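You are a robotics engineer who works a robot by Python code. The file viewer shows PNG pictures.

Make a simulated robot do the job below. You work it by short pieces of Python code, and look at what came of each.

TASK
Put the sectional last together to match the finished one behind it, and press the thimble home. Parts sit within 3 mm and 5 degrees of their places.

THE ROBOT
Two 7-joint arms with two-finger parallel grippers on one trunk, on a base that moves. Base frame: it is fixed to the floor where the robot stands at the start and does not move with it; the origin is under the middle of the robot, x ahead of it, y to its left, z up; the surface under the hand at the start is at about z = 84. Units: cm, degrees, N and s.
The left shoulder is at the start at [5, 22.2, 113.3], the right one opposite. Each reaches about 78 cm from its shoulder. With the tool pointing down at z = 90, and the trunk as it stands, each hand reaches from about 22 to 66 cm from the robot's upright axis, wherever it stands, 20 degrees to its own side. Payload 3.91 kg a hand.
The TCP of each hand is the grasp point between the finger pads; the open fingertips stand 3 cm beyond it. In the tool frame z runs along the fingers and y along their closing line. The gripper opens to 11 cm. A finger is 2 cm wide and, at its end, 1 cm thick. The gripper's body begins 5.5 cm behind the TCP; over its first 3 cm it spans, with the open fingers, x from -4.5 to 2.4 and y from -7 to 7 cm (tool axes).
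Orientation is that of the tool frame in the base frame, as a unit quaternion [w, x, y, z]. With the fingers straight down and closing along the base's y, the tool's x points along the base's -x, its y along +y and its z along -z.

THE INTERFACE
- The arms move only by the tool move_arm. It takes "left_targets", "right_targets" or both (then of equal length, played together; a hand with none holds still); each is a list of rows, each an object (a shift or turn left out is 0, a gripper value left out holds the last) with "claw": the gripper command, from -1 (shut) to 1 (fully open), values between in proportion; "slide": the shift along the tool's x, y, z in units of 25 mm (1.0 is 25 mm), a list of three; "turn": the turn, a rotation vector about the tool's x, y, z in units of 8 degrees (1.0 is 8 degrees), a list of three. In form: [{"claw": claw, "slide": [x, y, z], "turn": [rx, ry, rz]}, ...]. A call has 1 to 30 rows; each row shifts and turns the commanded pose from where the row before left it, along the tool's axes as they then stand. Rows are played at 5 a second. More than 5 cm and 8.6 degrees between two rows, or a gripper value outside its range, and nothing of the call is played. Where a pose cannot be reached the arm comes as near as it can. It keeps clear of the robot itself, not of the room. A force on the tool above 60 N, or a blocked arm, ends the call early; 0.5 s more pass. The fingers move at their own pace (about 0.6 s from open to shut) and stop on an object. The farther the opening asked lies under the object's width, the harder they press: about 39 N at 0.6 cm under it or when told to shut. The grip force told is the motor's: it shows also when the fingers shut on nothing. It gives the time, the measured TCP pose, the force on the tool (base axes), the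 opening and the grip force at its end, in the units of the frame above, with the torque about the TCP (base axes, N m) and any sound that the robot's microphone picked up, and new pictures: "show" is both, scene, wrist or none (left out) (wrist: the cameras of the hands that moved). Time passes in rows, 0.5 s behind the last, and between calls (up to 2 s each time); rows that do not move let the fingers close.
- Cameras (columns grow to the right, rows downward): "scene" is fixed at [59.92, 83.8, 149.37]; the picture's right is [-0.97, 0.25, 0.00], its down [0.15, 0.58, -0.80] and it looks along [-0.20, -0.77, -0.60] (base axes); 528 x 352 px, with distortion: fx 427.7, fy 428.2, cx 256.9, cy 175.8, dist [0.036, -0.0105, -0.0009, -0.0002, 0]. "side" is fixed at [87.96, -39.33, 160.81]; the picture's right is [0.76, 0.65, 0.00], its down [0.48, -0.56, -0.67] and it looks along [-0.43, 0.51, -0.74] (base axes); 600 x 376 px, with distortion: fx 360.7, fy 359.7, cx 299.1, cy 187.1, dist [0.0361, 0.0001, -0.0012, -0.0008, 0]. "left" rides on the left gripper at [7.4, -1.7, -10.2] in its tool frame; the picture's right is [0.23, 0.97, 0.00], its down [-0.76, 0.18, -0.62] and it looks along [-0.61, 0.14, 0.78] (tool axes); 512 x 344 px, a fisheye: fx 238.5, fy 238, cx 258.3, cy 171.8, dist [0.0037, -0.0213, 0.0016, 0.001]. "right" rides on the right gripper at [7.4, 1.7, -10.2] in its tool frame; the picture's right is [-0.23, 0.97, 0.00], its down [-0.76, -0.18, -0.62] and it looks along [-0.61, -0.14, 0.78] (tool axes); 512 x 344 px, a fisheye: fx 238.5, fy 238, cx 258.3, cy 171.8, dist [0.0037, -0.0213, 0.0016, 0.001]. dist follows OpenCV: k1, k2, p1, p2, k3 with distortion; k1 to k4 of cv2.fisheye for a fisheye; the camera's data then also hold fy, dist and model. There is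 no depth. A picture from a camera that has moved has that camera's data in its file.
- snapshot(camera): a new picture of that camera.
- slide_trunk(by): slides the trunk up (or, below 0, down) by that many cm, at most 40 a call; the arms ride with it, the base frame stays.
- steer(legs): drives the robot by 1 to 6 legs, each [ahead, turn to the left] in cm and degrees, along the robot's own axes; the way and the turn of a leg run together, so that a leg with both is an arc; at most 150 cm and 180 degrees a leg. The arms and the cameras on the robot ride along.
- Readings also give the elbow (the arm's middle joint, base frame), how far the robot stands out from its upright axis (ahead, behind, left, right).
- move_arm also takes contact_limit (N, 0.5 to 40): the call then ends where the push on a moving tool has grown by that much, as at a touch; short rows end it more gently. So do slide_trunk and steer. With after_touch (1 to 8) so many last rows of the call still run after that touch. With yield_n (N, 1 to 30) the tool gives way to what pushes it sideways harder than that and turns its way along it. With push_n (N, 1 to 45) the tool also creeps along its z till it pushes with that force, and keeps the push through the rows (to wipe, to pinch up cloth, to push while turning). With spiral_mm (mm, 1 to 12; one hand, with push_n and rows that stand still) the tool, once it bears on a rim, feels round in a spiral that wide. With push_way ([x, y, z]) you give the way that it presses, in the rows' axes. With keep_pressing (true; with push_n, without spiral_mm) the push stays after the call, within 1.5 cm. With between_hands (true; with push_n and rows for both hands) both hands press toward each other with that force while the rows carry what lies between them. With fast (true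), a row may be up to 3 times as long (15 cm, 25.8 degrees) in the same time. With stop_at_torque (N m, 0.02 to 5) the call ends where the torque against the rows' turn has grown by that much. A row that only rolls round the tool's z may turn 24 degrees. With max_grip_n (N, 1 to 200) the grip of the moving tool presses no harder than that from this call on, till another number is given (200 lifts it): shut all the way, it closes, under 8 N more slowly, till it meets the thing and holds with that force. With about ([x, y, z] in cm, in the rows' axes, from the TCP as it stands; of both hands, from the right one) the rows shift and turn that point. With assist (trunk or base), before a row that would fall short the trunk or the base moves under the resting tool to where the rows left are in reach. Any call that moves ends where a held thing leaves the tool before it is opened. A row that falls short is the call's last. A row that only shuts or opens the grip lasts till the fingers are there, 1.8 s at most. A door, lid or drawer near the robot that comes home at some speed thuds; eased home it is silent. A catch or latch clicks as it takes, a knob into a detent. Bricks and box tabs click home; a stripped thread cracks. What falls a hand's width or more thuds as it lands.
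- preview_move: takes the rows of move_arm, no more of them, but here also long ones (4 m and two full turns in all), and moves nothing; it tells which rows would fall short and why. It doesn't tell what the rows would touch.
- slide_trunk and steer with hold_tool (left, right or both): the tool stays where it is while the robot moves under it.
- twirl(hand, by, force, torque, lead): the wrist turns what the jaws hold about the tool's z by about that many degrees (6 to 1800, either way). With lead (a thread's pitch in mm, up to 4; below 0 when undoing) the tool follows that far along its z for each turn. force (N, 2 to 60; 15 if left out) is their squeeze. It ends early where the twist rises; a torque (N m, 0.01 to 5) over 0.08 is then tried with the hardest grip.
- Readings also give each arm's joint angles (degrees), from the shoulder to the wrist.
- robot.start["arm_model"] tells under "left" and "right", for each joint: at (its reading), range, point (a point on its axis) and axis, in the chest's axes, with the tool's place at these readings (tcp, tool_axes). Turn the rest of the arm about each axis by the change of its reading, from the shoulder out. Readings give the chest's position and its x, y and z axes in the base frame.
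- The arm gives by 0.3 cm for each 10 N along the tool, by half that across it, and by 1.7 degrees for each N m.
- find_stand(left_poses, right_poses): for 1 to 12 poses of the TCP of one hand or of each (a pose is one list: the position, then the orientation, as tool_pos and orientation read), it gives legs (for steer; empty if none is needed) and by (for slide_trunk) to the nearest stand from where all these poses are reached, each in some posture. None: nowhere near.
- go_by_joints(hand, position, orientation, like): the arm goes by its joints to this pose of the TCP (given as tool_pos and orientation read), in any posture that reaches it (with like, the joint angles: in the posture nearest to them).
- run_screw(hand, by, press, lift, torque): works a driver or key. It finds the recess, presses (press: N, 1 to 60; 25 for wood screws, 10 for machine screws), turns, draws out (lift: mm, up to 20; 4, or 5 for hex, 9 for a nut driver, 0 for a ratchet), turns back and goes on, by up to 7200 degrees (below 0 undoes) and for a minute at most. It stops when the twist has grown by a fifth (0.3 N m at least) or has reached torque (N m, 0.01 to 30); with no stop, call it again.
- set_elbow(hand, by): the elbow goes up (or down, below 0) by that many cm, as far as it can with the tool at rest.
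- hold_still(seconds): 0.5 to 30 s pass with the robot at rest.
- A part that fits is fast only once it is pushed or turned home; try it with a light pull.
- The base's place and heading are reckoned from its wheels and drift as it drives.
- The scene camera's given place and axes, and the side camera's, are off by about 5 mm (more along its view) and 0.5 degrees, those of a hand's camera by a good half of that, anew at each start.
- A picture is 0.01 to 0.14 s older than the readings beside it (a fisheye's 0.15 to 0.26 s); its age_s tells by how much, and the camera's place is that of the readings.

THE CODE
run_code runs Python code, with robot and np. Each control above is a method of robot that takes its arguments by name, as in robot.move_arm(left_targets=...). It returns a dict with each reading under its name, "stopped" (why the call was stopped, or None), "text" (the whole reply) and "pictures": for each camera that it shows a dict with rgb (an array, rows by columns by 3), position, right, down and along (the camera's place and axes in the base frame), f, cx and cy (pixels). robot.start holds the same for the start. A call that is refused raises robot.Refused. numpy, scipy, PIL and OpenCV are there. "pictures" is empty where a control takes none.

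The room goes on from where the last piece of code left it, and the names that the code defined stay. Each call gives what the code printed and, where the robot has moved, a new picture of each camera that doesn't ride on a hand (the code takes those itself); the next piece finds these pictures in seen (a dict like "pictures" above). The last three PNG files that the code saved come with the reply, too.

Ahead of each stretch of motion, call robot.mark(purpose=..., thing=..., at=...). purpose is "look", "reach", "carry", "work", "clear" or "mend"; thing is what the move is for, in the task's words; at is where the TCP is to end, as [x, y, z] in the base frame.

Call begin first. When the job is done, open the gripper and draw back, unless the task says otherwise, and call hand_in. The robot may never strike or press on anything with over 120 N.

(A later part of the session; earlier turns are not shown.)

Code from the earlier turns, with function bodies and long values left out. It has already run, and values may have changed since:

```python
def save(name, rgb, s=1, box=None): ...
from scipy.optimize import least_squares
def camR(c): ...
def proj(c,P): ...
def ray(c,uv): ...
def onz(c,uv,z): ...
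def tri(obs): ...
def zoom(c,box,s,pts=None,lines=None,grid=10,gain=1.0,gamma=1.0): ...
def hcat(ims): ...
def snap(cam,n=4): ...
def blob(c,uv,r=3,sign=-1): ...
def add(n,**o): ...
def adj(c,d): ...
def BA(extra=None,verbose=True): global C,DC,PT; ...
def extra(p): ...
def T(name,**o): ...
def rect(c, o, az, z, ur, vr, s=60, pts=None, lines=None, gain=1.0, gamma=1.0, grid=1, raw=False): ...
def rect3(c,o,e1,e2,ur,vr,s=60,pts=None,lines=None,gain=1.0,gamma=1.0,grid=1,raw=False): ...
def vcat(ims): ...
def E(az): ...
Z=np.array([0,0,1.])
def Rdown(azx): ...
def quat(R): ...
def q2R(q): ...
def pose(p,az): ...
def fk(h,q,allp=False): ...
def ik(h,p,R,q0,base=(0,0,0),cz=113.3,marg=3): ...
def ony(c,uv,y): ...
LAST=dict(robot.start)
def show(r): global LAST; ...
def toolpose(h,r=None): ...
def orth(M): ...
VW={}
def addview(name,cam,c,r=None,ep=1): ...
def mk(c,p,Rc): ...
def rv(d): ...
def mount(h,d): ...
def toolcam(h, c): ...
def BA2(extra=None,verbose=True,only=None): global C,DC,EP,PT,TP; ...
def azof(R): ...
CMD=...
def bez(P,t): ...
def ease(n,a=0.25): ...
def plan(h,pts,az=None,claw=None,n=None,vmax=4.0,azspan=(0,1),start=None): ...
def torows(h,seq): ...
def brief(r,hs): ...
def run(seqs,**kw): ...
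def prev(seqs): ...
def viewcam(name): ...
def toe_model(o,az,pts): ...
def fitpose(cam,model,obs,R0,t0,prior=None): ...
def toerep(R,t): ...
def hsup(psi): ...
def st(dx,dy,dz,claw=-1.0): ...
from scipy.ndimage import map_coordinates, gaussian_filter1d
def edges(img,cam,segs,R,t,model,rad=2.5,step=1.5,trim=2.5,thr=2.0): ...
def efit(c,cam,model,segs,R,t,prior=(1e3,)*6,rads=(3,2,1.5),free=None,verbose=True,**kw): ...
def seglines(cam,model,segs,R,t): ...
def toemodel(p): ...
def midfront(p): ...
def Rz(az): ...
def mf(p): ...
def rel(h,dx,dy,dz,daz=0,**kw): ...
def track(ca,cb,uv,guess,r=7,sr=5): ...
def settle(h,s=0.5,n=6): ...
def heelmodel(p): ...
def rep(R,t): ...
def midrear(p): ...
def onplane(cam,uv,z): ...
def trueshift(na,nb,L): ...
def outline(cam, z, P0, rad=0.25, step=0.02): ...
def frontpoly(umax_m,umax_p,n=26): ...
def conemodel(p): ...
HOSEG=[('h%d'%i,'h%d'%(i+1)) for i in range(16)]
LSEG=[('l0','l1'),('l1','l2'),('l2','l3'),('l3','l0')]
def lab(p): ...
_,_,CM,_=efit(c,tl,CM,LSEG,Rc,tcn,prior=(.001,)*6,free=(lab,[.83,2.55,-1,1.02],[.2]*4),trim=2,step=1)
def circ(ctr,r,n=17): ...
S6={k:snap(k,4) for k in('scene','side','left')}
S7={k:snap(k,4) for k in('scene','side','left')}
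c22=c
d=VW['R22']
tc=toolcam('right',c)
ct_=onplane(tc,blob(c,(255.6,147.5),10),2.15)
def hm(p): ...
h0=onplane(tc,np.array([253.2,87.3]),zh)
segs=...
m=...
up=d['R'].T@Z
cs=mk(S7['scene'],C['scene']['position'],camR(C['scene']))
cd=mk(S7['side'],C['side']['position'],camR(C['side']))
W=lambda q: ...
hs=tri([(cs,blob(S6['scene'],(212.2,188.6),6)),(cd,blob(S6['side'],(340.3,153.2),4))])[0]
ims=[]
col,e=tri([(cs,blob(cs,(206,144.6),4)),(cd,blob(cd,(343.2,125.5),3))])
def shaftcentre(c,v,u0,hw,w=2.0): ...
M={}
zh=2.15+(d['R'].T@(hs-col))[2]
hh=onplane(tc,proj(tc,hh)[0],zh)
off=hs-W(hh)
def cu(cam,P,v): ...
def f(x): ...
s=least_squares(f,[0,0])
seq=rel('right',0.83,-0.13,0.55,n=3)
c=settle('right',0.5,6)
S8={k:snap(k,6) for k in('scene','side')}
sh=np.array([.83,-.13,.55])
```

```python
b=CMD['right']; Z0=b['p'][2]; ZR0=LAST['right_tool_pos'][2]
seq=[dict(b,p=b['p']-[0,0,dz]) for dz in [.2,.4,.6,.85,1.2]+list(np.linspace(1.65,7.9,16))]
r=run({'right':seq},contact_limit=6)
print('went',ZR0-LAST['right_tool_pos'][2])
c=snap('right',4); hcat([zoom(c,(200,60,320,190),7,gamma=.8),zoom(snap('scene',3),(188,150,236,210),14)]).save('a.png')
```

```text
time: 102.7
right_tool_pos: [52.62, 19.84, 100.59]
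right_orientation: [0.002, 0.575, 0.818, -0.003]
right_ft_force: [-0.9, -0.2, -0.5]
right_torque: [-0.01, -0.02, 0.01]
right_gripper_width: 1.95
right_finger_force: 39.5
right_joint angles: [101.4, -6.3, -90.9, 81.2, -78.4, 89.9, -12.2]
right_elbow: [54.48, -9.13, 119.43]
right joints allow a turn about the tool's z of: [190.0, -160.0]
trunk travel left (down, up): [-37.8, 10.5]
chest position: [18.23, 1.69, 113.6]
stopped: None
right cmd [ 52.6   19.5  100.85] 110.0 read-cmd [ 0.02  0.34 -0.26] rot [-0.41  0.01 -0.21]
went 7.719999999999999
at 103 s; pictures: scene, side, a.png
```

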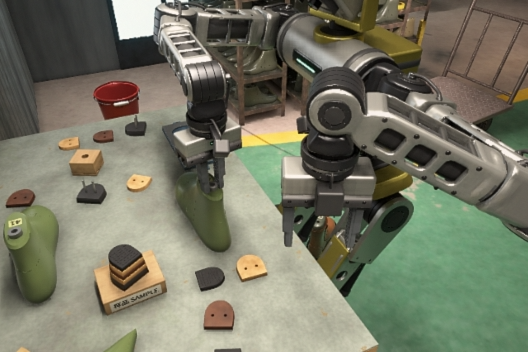

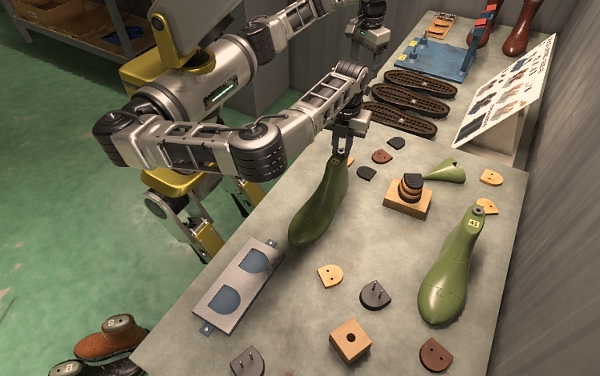

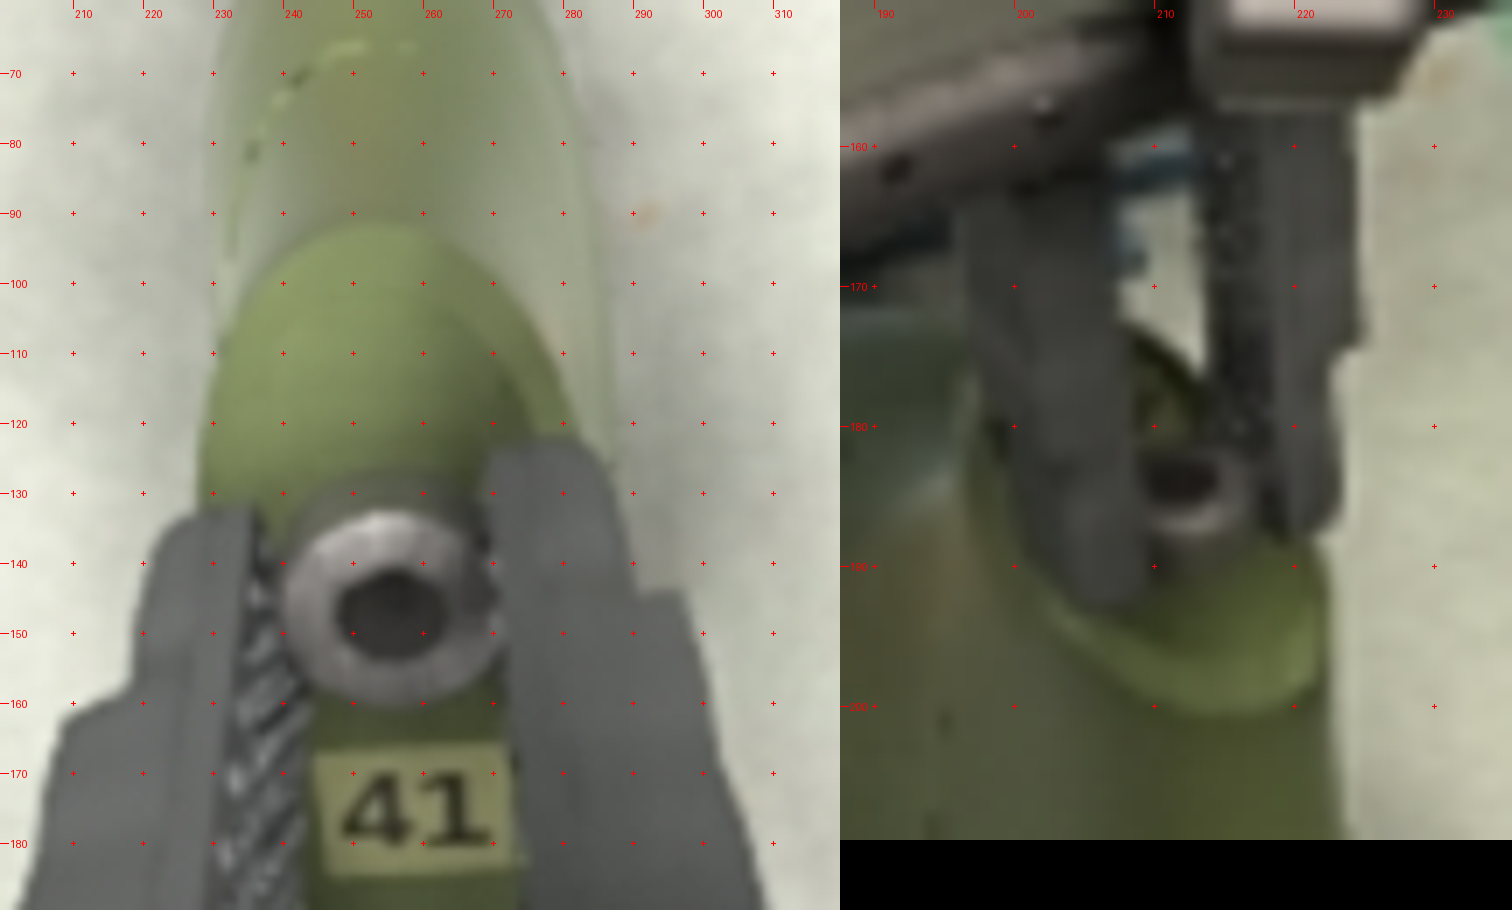

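```python
print(PT['sthimble'])
b=CMD['right']; ZR1=LAST['right_tool_pos'][2]
robot.mark(purpose='work',thing='thimble',at=[52.6,19.8,100.3])
seq=[dict(b,p=b['p']-[0,0,dz]) for dz in np.arange(.12,1.7,.12)]
r=run({'right':seq},contact_limit=30)
print('went',ZR1-LAST['right_tool_pos'][2])
c=snap('right',4); hcat([zoom(c,(200,60,320,190),7,gamma=.8),zoom(snap('scene',3),(188,150,236,210),14)]).save('a.png')
```

```text
[86.31629741 23.71853364 98.22290948]
time: 106.0
right_tool_pos: [52.49, 19.75, 100.61]
right_orientation: [0.001, 0.575, 0.818, -0.001]
right_ft_force: [0.4, 0.1, -0.1]
right_torque: [0.0, 0.02, -0.05]
right_gripper_width: 1.95
right_finger_force: 39.3
right_joint angles: [102.4, -6.3, -91.8, 81.3, -77.4, 88.9, -12.4]
right_elbow: [54.54, -8.7, 119.7]
right joints allow a turn about the tool's z of: [190.0, -160.0]
trunk travel left (down, up): [-37.7, 10.5]
chest position: [18.24, 1.83, 113.51]
stopped in row 14 (right hand): the force on the tool changed by as much as was asked; the commanded pose now lies on the row's line, as far along as the tool got
stopped: stopped in row 14 (right hand): the force on the tool changed by as much as was asked; the commanded pose now lies on the row's line, as far along as the tool got
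right cmd [52.6  19.5  99.17] 110.0 read-cmd [-0.11  0.25  1.44] rot [-0.16 -0.03 -0.21]
went -0.01999999999999602
at 106 s; pictures: scene, side, a.png
```

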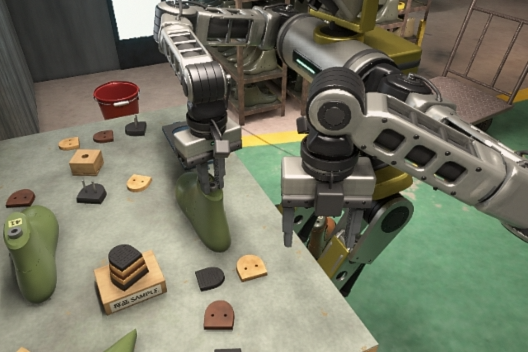

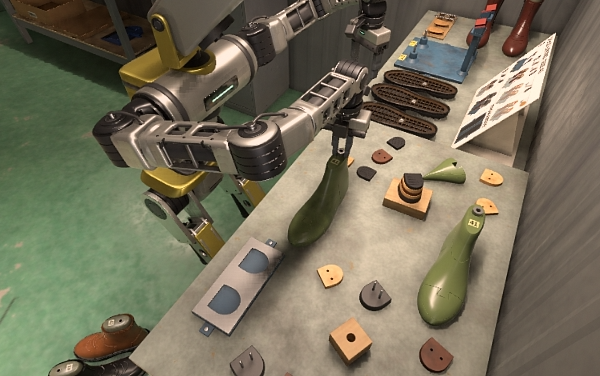

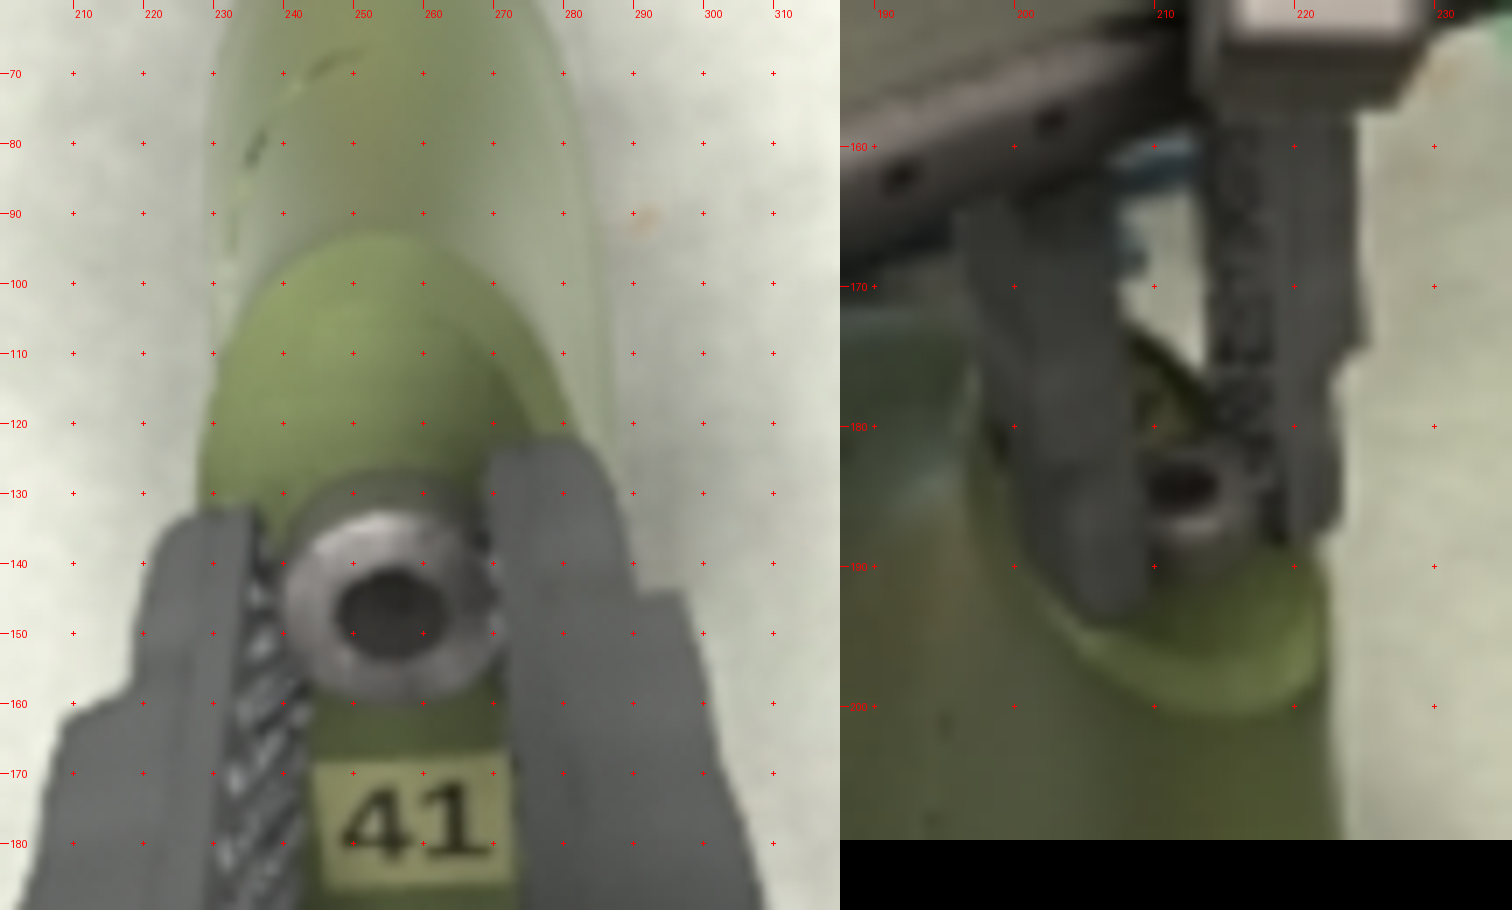

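```python
print(r['text'][-600:])
c24=snap('right',6); addview('R24','right',c24); d=VW['R24']
Rk_=d['R'].T@Rz(100.9); 
tk_=np.array([0.03,0.03,3.1])-Rk_@[4.93,0,5.55]
CMv=dict(CM); CMv['l0']=(.804,-1.0,5.55);CMv['l1']=(.804,1.0,5.55)
R_,t_,m,ed=efit(c24,tc,CMv,LSEG,Rk_,tk_,prior=(.05,.05,2,.5,.5,.5),trim=2.5,step=1,rads=(4,2,1.5)); print('hole top in tool',R_@[4.93,0,5.55]+t_)
zoom(c24,(225,115,290,195),12,gamma=.7,lines=seglines(tc,CMv,LSEG,R_,t_)+[proj(tc,circ([.04,.02,z],1.0,33)) for z in(2.15,2.95)]).save('a.png')
S9={k:snap(k,6) for k in('scene','side')}
cs=mk(S9['scene'],C['scene']['position'],camR(C['scene'])); cd=mk(S9['side'],C['side']['position'],camR(C['side']))
print('ours collar on hole axis (scene):'); u=blob(cs,(212,184.3),3)
zz=np.linspace(97.5,99,151); e=[np.linalg.norm(proj(cs,[hs[0],hs[1],z])[0]-u) for z in zz]; print(zz[np.argmin(e)]-hs[2],min(e))
lab_s=tri([(cs,np.array([15.0,221.9])),(cd,np.array([473.2,223.1]))]); th_s=tri([(cs,blob(cs,(14,230.4),5)),(cd,blob(cd,(477.7,209.6),4))]); print('sample',lab_s,th_s,th_s[0][2]-lab_s[0][2])
hcat([zoom(cs,(0,210,34,245),18),zoom(cd,(462,200,490,234),18)]).save('b.png')
```

```text
t_finger_force: 39.3
right_joint angles: [102.4, -6.3, -91.8, 81.3, -77.4, 88.9, -12.4]
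right_elbow: [54.54, -8.7, 119.7]
right joints allow a turn about the tool's z of: [190.0, -160.0]
trunk travel left (down, up): [-37.7, 10.5]
robot x, y, heading: [18.48, 1.72, 10.3]
stands out: [43.0, 29.3, 58.0, 29.3]
chest position: [18.24, 1.83, 113.51]
chest axes: [[0.9842, 0.1773, 0.0002], [-0.1773, 0.9842, 0.0001], [-0.0002, -0.0001, 1.0]]
stopped in row 14 (right hand): the force on the tool changed by as much as was asked; the commanded pose now lies on the row's line, as far along as the tool got
edges {'l0/l1': (22, -0.01), 'l1/l2': (13, 0.01), 'l2/l3': (24, -0.01), 'l3/l0': (13, 0.01)} rms 0.12
hole top in tool [0.02512629 0.00993082 3.19220199]
ours collar on hole axis (scene):
1.142554911985556 0.12166852286379404
sample (array([87.03485988, 20.44390034, 97.31199741]), [array([-0.1,  0. ]), array([-0.1,  0. ])]) (array([86.51199112, 23.7497211 , 97.32857903]), [array([-0.,  0.]), array([-0.,  0.])]) 0.016581615047201126
at 106 s; pictures: a.png, b.png
```

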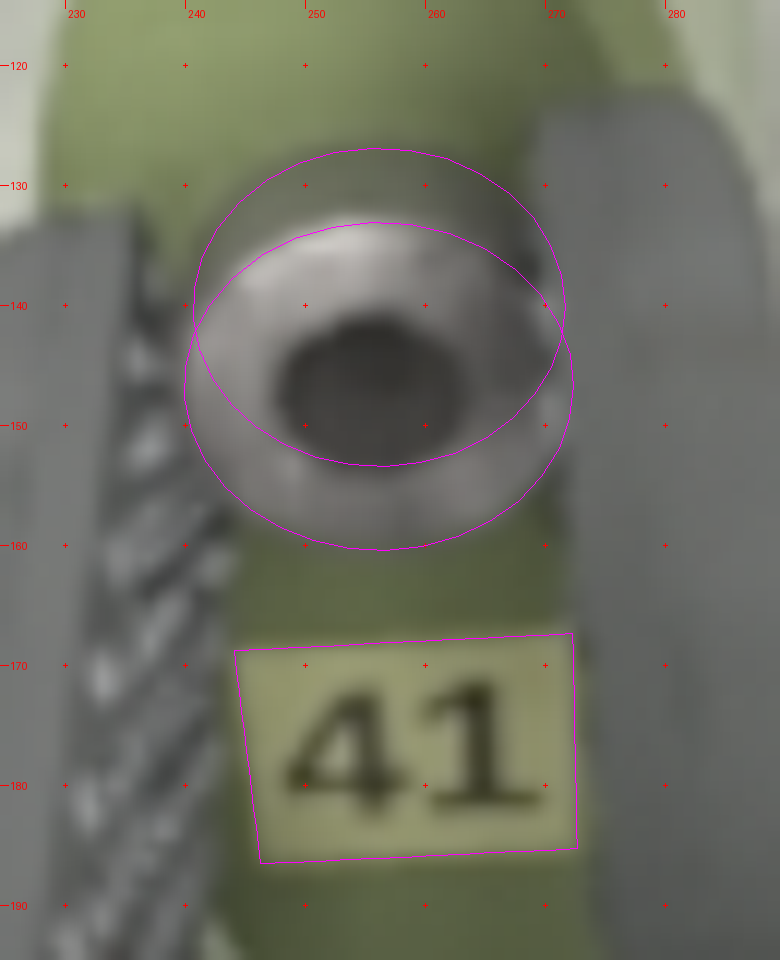

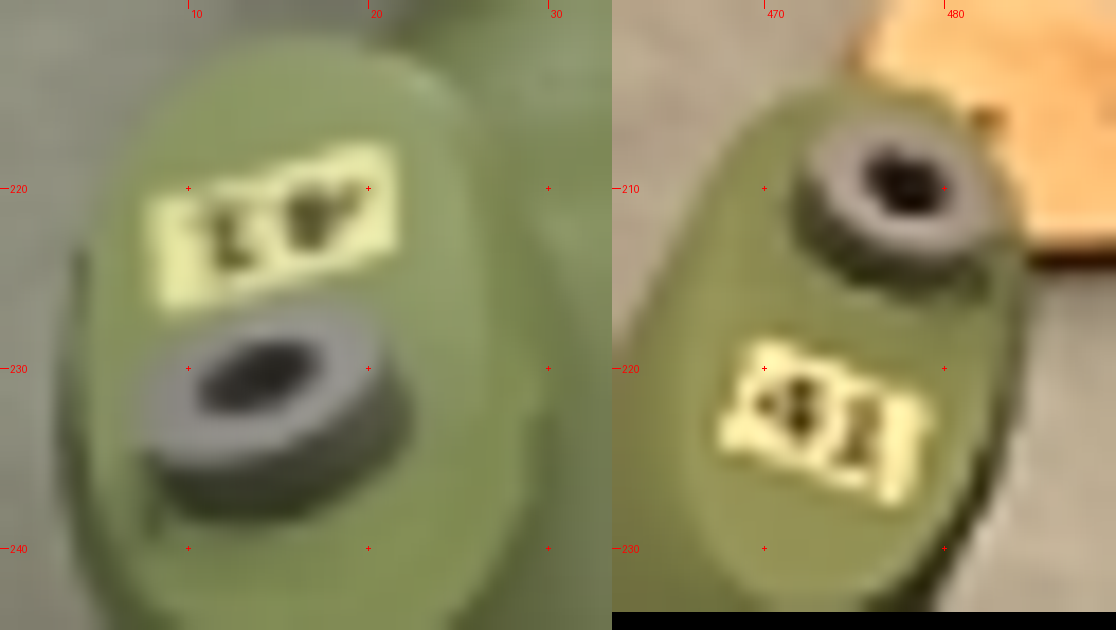

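```python
s_=snap('scene',8); d_=snap('side',8); r_=snap('right',8)
save('a_scene.png',s_['rgb'],2); save('a_side.png',d_['rgb'],2); save('a_right.png',r_['rgb'],2)
```

```text
at 106 s; pictures: a_scene.png, a_side.png, a_right.png
```

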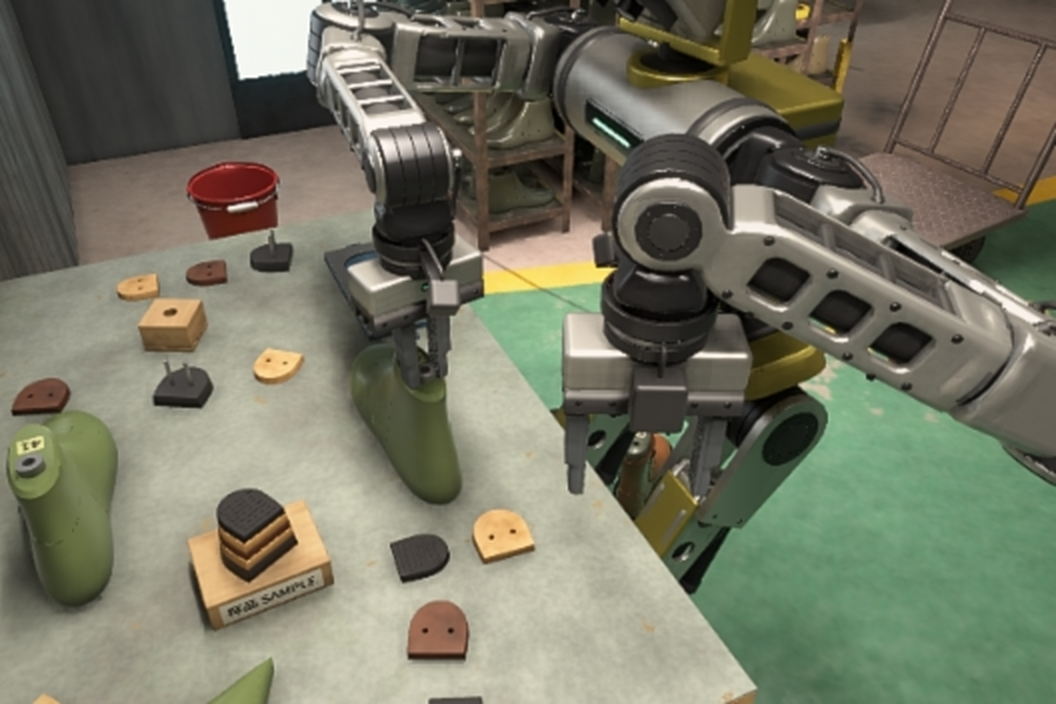

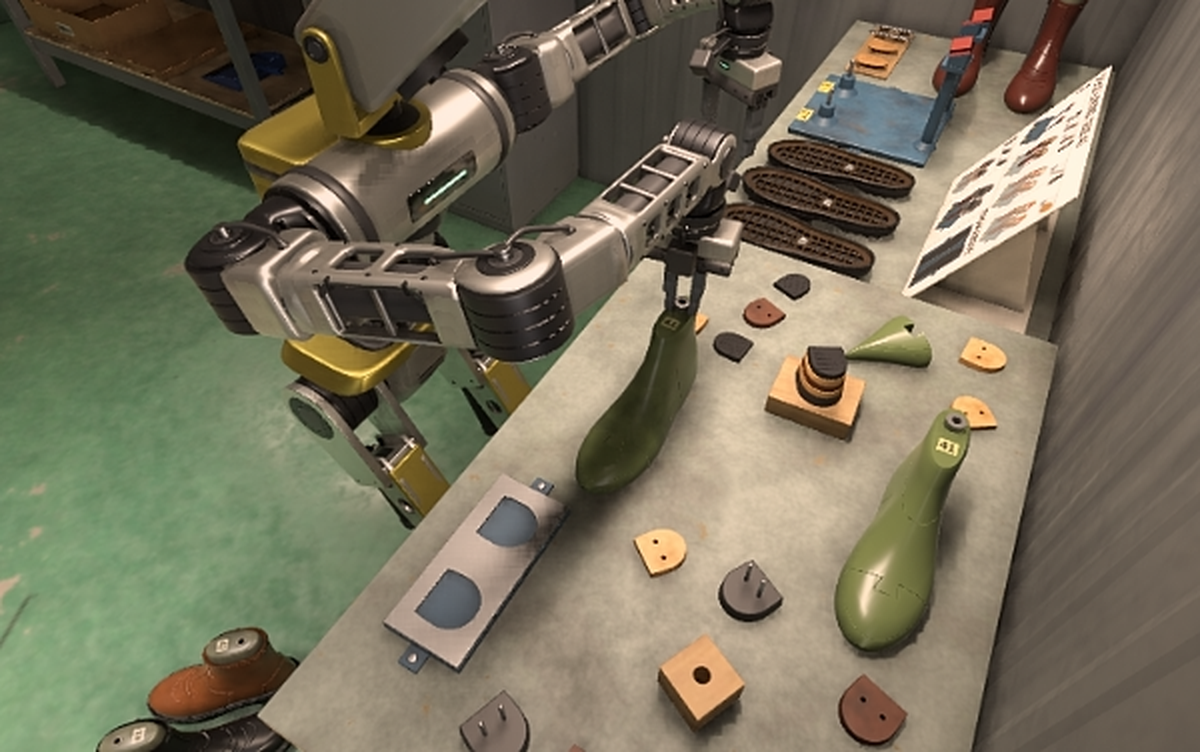

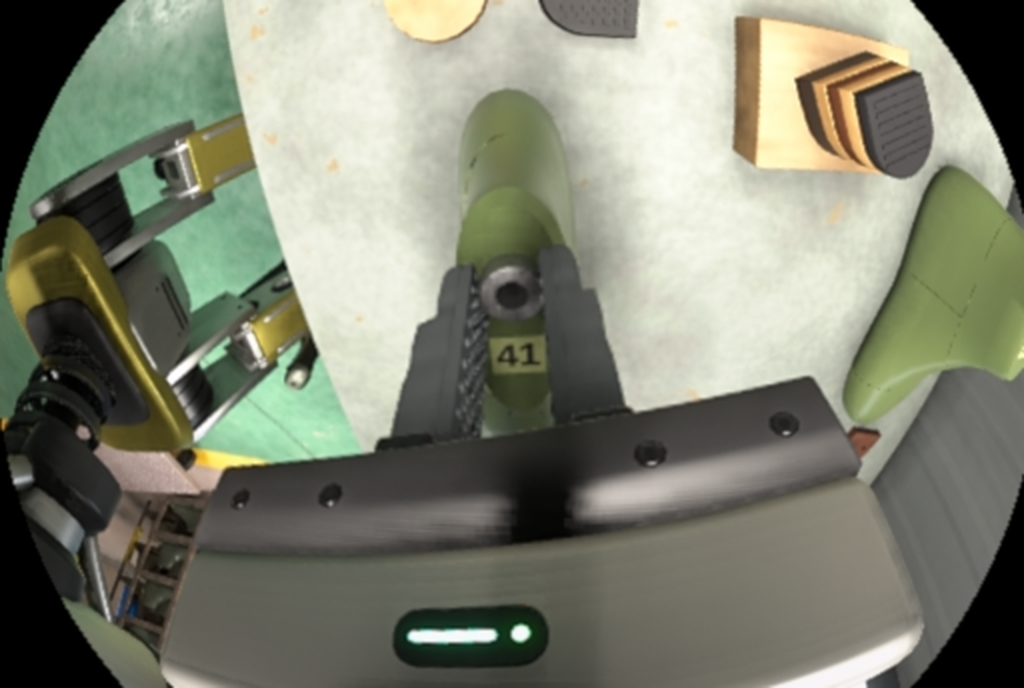

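```python
s_=snap('scene',16); d_=snap('side',16); r_=snap('right',12)
a=hcat([zoom(s_,(195,170,230,205),20,gain=1.8,grid=0),zoom(s_,(0,212,35,247),20,gain=1.3,grid=0)]); a.save('z1.png')
a=hcat([zoom(d_,(324,135,359,170),20,gain=2.2,grid=0),zoom(d_,(460,195,495,230),20,gain=1.3,grid=0)]); a.save('z2.png')
zoom(r_,(220,105,295,195),10,gain=1.6,grid=0).save('z3.png')
```

```text
at 106 s; pictures: z1.png, z2.png, z3.png
```

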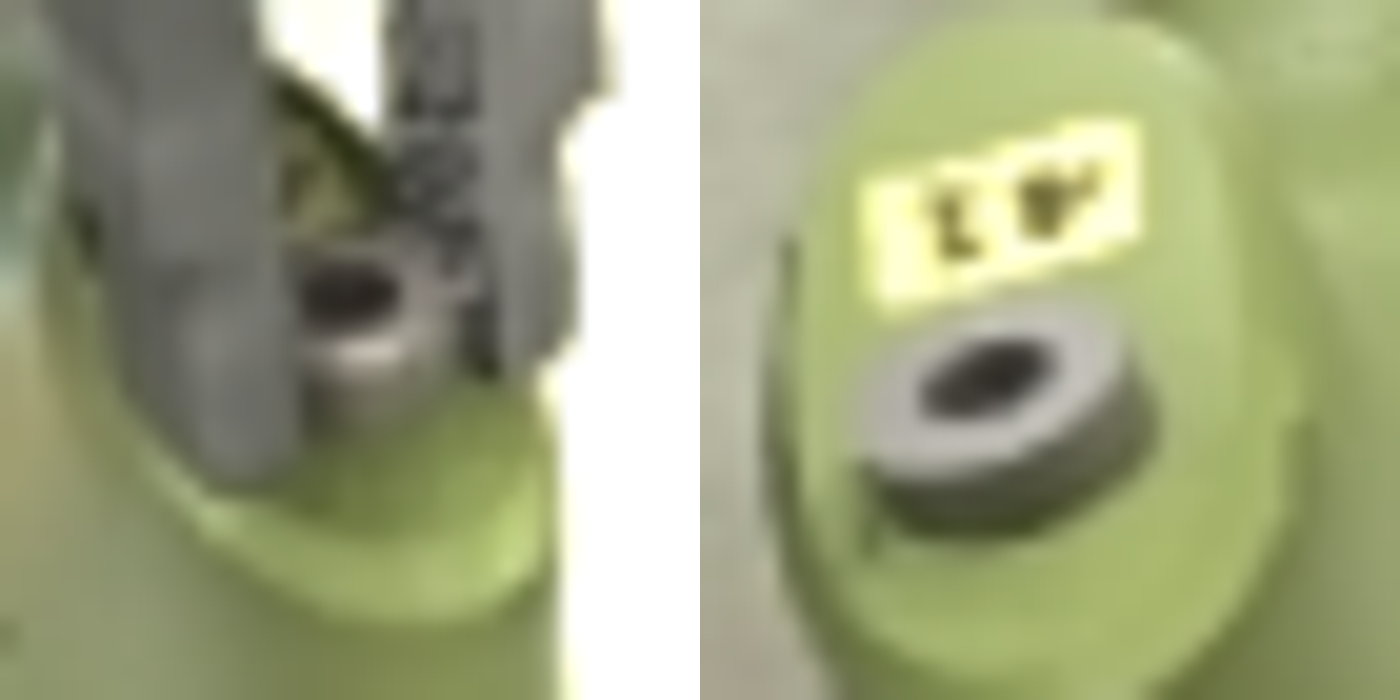

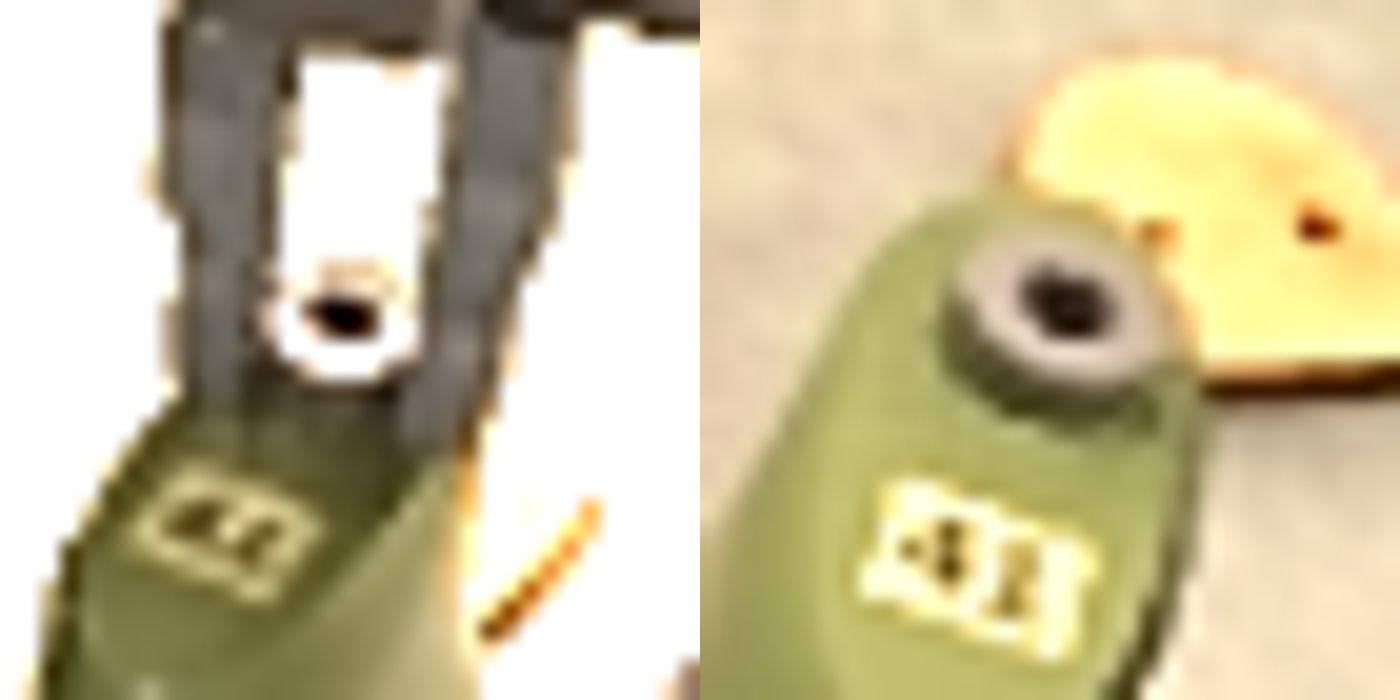

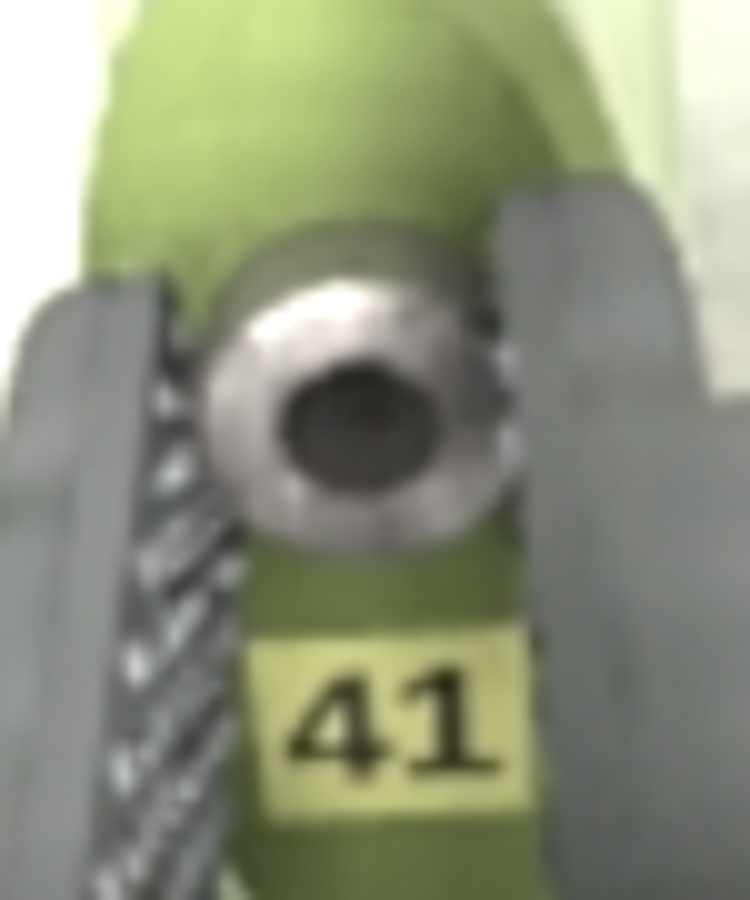

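```python
CMD['right']['p']=np.array([52.60124433,19.50137082,100.8])
r_before=r_; s_before=s_; d_before=d_
robot.mark(purpose='work',thing='thimble (light pull to check that it is fast)',at=[52.5,19.7,100.9])
c=CMD['right']
seq=[dict(p=c['p']+np.array([0,0,0.04*(i+1)]),az=c['az'],claw=-1.0) for i in range(10)]
r=run({'right':seq},contact_limit=4)
print(r['text'])
```

```text
time: 108.3
right_tool_pos: [52.63, 19.7, 100.76]
right_orientation: [0.002, 0.575, 0.818, -0.003]
right_ft_force: [-1.0, -0.7, -0.5]
right_torque: [-0.06, 0.01, 0.02]
right_gripper_width: 1.95
right_finger_force: 38.6
right_joint angles: [102.6, -6.4, -91.6, 81.0, -77.0, 89.4, -12.6]
right_elbow: [54.37, -8.93, 119.95]
right joints allow a turn about the tool's z of: [190.0, -160.0]
trunk travel left (down, up): [-37.7, 10.5]
chest position: [18.26, 1.83, 113.55]
stopped: None
right cmd [ 52.6  19.5 101.2] 110.0 read-cmd [ 0.03  0.2  -0.44] rot [-0.41  0.01 -0.21]
time: 108.3
left_tool_pos: [41.18, 44.85, 108.2]
left_orientation: [0.0, -0.608, 0.794, 0.0]
left_ft_force: [0.2, 0.4, -0.2]
left_torque: [0.01, 0.02, 0.04]
left_gripper_width: 7.41
left_finger_force: 0.1
left_joint angles: [104.5, 87.6, -75.6, 119.5, -74.4, 114.5, -79.9]
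left_elbow: [16.98, 54.13, 114.89]
right_tool_pos: [52.63, 19.7, 100.76]
right_orientation: [0.002, 0.575, 0.818, -0.003]
right_ft_force: [-1.0, -0.7, -0.5]
right_torque: [-0.06, 0.01, 0.02]
right_gripper_width: 1.95
right_finger_force: 38.6
right_joint angles: [102.6, -6.4, -91.6, 81.0, -77.0, 89.4, -12.6]
right_elbow: [54.37, -8.93, 119.95]
right joints allow a turn about the tool's z of: [190.0, -160.0]
trunk travel left (down, up): [-37.7, 10.5]
robot x, y, heading: [18.49, 1.72, 10.3]
stands out: [43.0, 29.3, 58.0, 29.3]
chest position: [18.26, 1.83, 113.55]
chest axes: [[0.9842, 0.1773, 0.0], [-0.1773, 0.9842, 0.0], [0.0, 0.0, 1.0]]
at 108 s; pictures: scene, side
```

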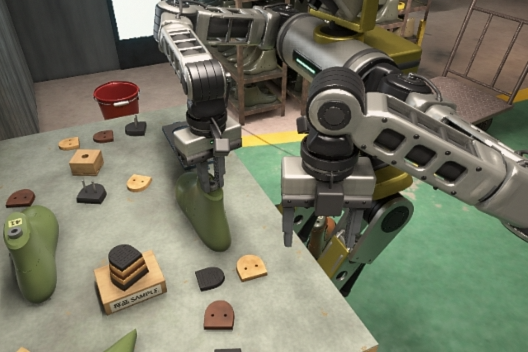

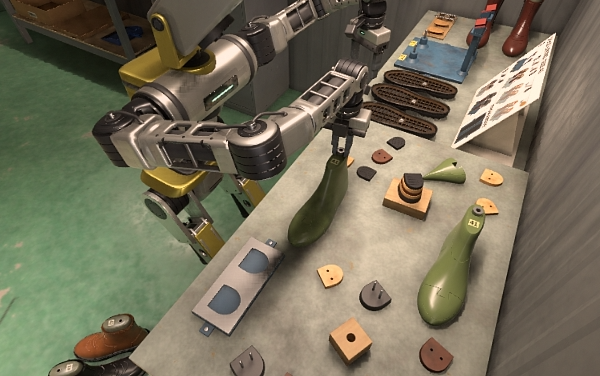

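```python
r_=settle('right',1.0,12)
s_=snap('scene',16); d_=snap('side',16)
hcat([zoom(s_before,(195,170,230,205),20,gain=1.8,grid=5),zoom(s_,(195,170,230,205),20,gain=1.8,grid=5)]).save('z1.png')
hcat([zoom(d_before,(324,135,359,170),20,gain=2.2,grid=5),zoom(d_,(324,135,359,170),20,gain=2.2,grid=5)]).save('z2.png')
hcat([zoom(r_before,(220,85,295,195),9,gain=1.6,grid=10),zoom(r_,(220,85,295,195),9,gain=1.6,grid=10)]).save('z3.png')
```

```text
t 109.3 [52.63, 19.71, 100.77] [0.002, 0.575, 0.818, -0.003] F [-0.13, -1.2, -1.09] w 1.95 39.2
at 109 s; pictures: scene, side, z1.png, z2.png, z3.png
```

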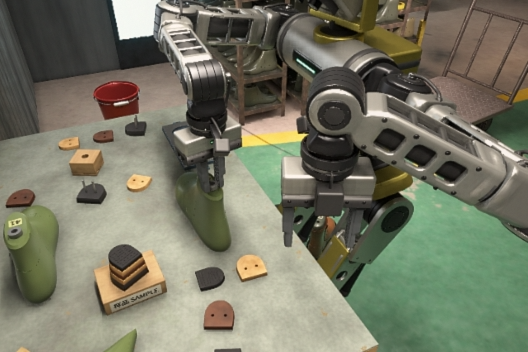

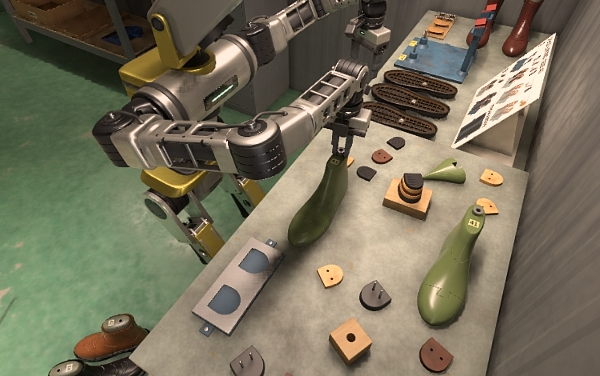

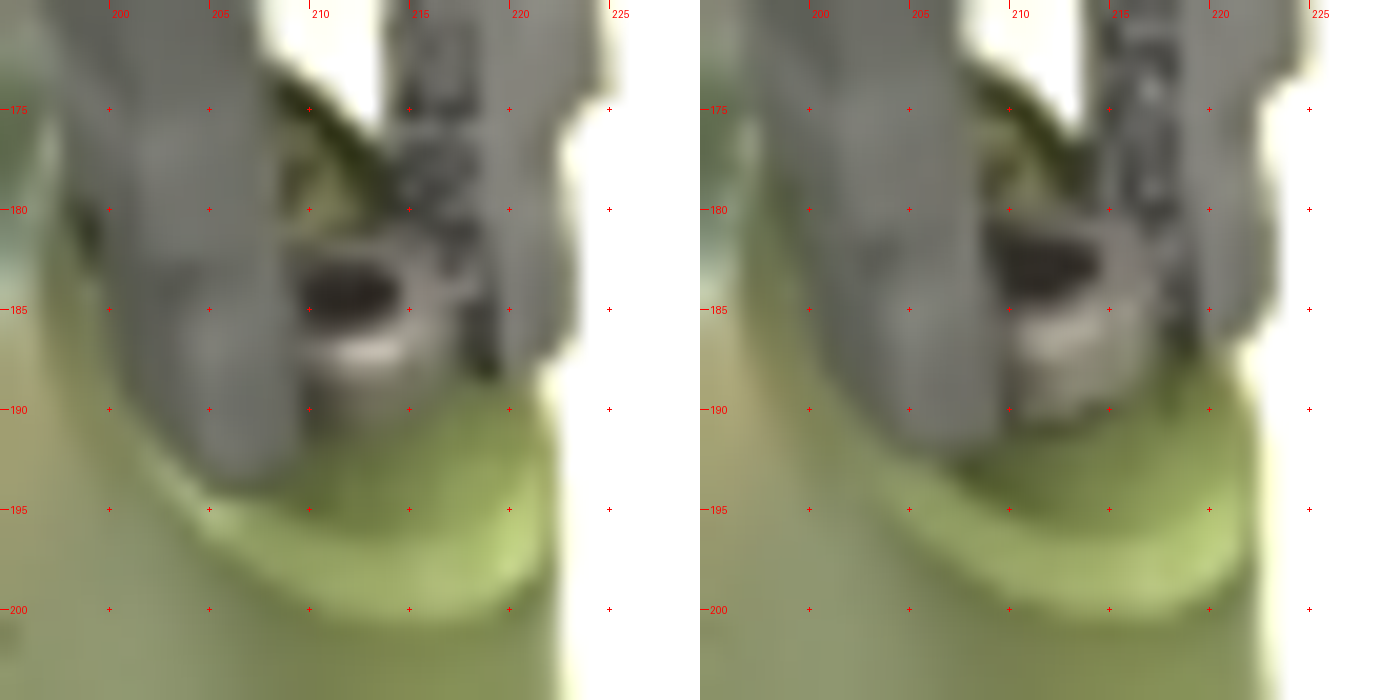

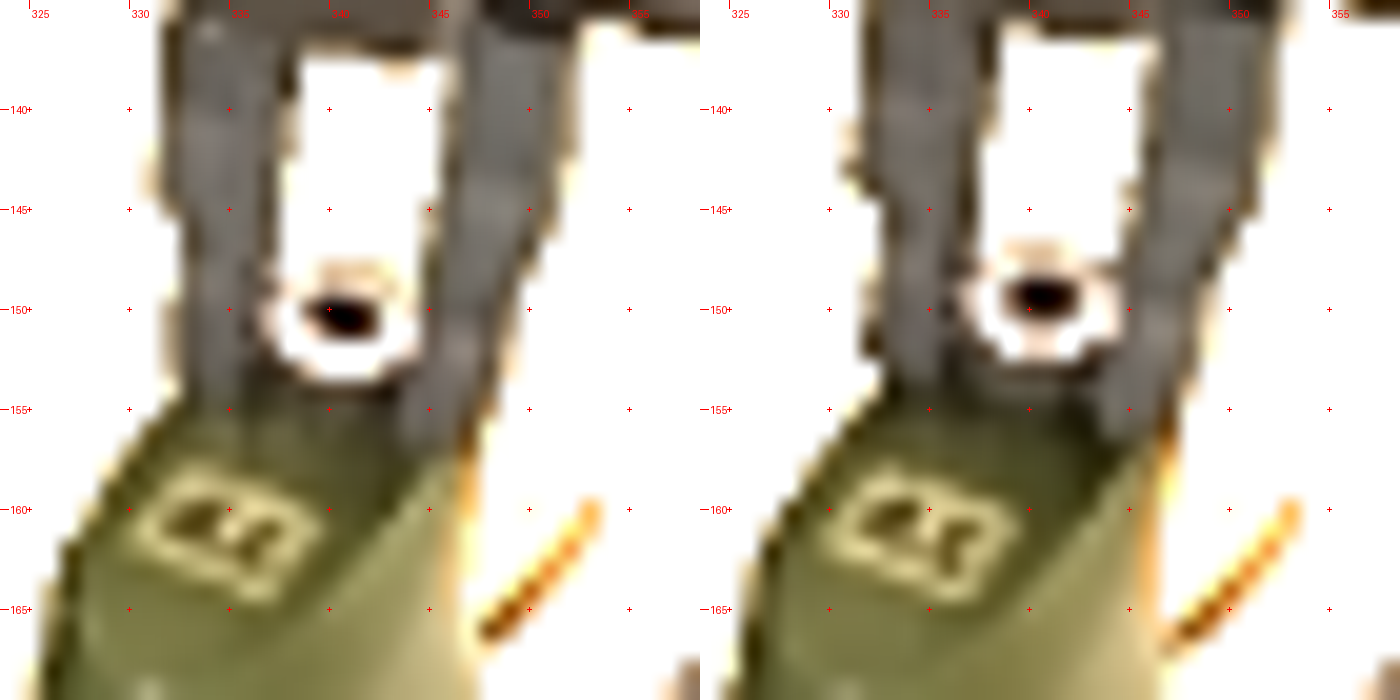

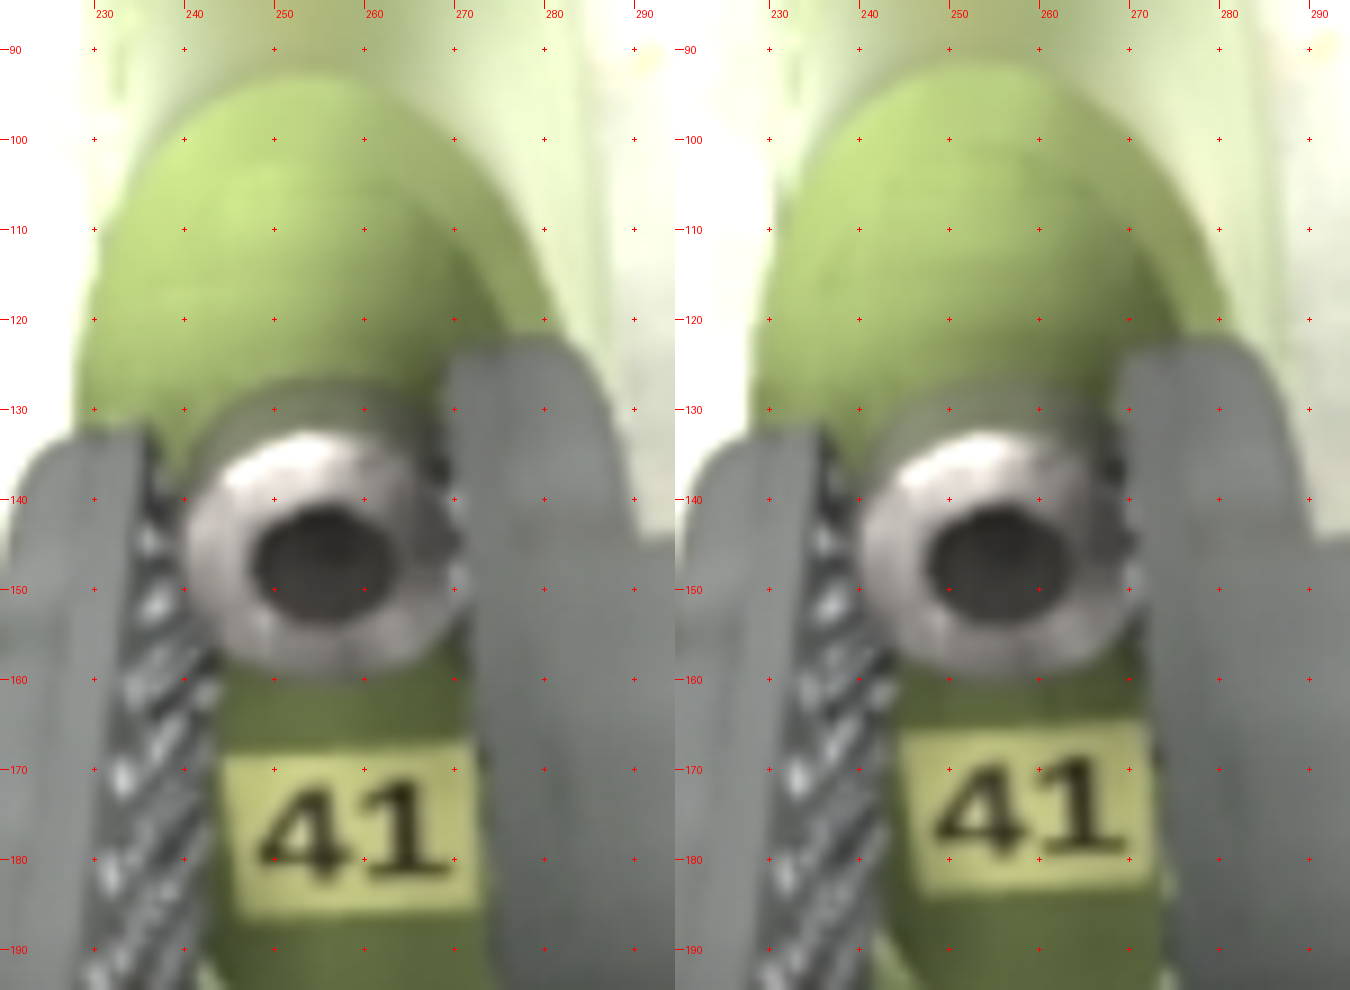

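```python
robot.mark(purpose='work',thing='thimble (lift clear of its seat and set it back for a new press)',at=[52.6,19.7,100.6])
c=CMD['right']; p0=c['p'].copy()
up=plan('right',[p0+np.array([0,0,2.8])],n=7)
dn=plan('right',[p0+np.array([0,0,-0.25])],n=9,start=up[-1])
op=[dict(p=dn[-1]['p'],az=c['az'],claw=2*3.2/11-1)]
r=run({'right':up+dn+op},contact_limit=6)
r_=settle('right',0.5,12)
s_=snap('scene',16); d_=snap('side',16)
hcat([zoom(s_before,(195,170,230,205),20,gain=1.8,grid=5),zoom(s_,(195,170,230,205),20,gain=1.8,grid=5)]).save('z1.png')
hcat([zoom(d_before,(324,135,359,170),20,gain=2.2,grid=5),zoom(d_,(324,135,359,170),20,gain=2.2,grid=5)]).save('z2.png')
hcat([zoom(r_before,(220,85,295,195),9,gain=1.6,grid=10),zoom(r_,(220,85,295,195),9,gain=1.6,grid=10)]).save('z3.png')
```

```text
time: 113.1
right_tool_pos: [52.63, 19.74, 100.63]
right_orientation: [0.001, 0.576, 0.818, -0.002]
right_ft_force: [-0.1, 0.1, 0.4]
right_torque: [0.02, 0.02, -0.02]
right_gripper_width: 3.18
right_finger_force: 0.0
right_joint angles: [102.4, -6.2, -91.7, 81.4, -77.4, 89.1, -12.3]
right_elbow: [54.23, -8.79, 119.22]
right joints allow a turn about the tool's z of: [190.0, -160.0]
trunk travel left (down, up): [-37.7, 10.5]
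chest position: [18.26, 1.84, 113.55]
stopped: None
right cmd [ 52.6   19.5  100.95] 110.0 read-cmd [ 0.03  0.24 -0.32] rot [-0.25  0.04 -0.3 ]
t 113.6 [52.63, 19.72, 100.58] [0.001, 0.574, 0.819, -0.002] F [0.0, -0.18, 0.09] w 3.18 0.0
at 114 s; pictures: scene, side, z1.png, z2.png, z3.png
```

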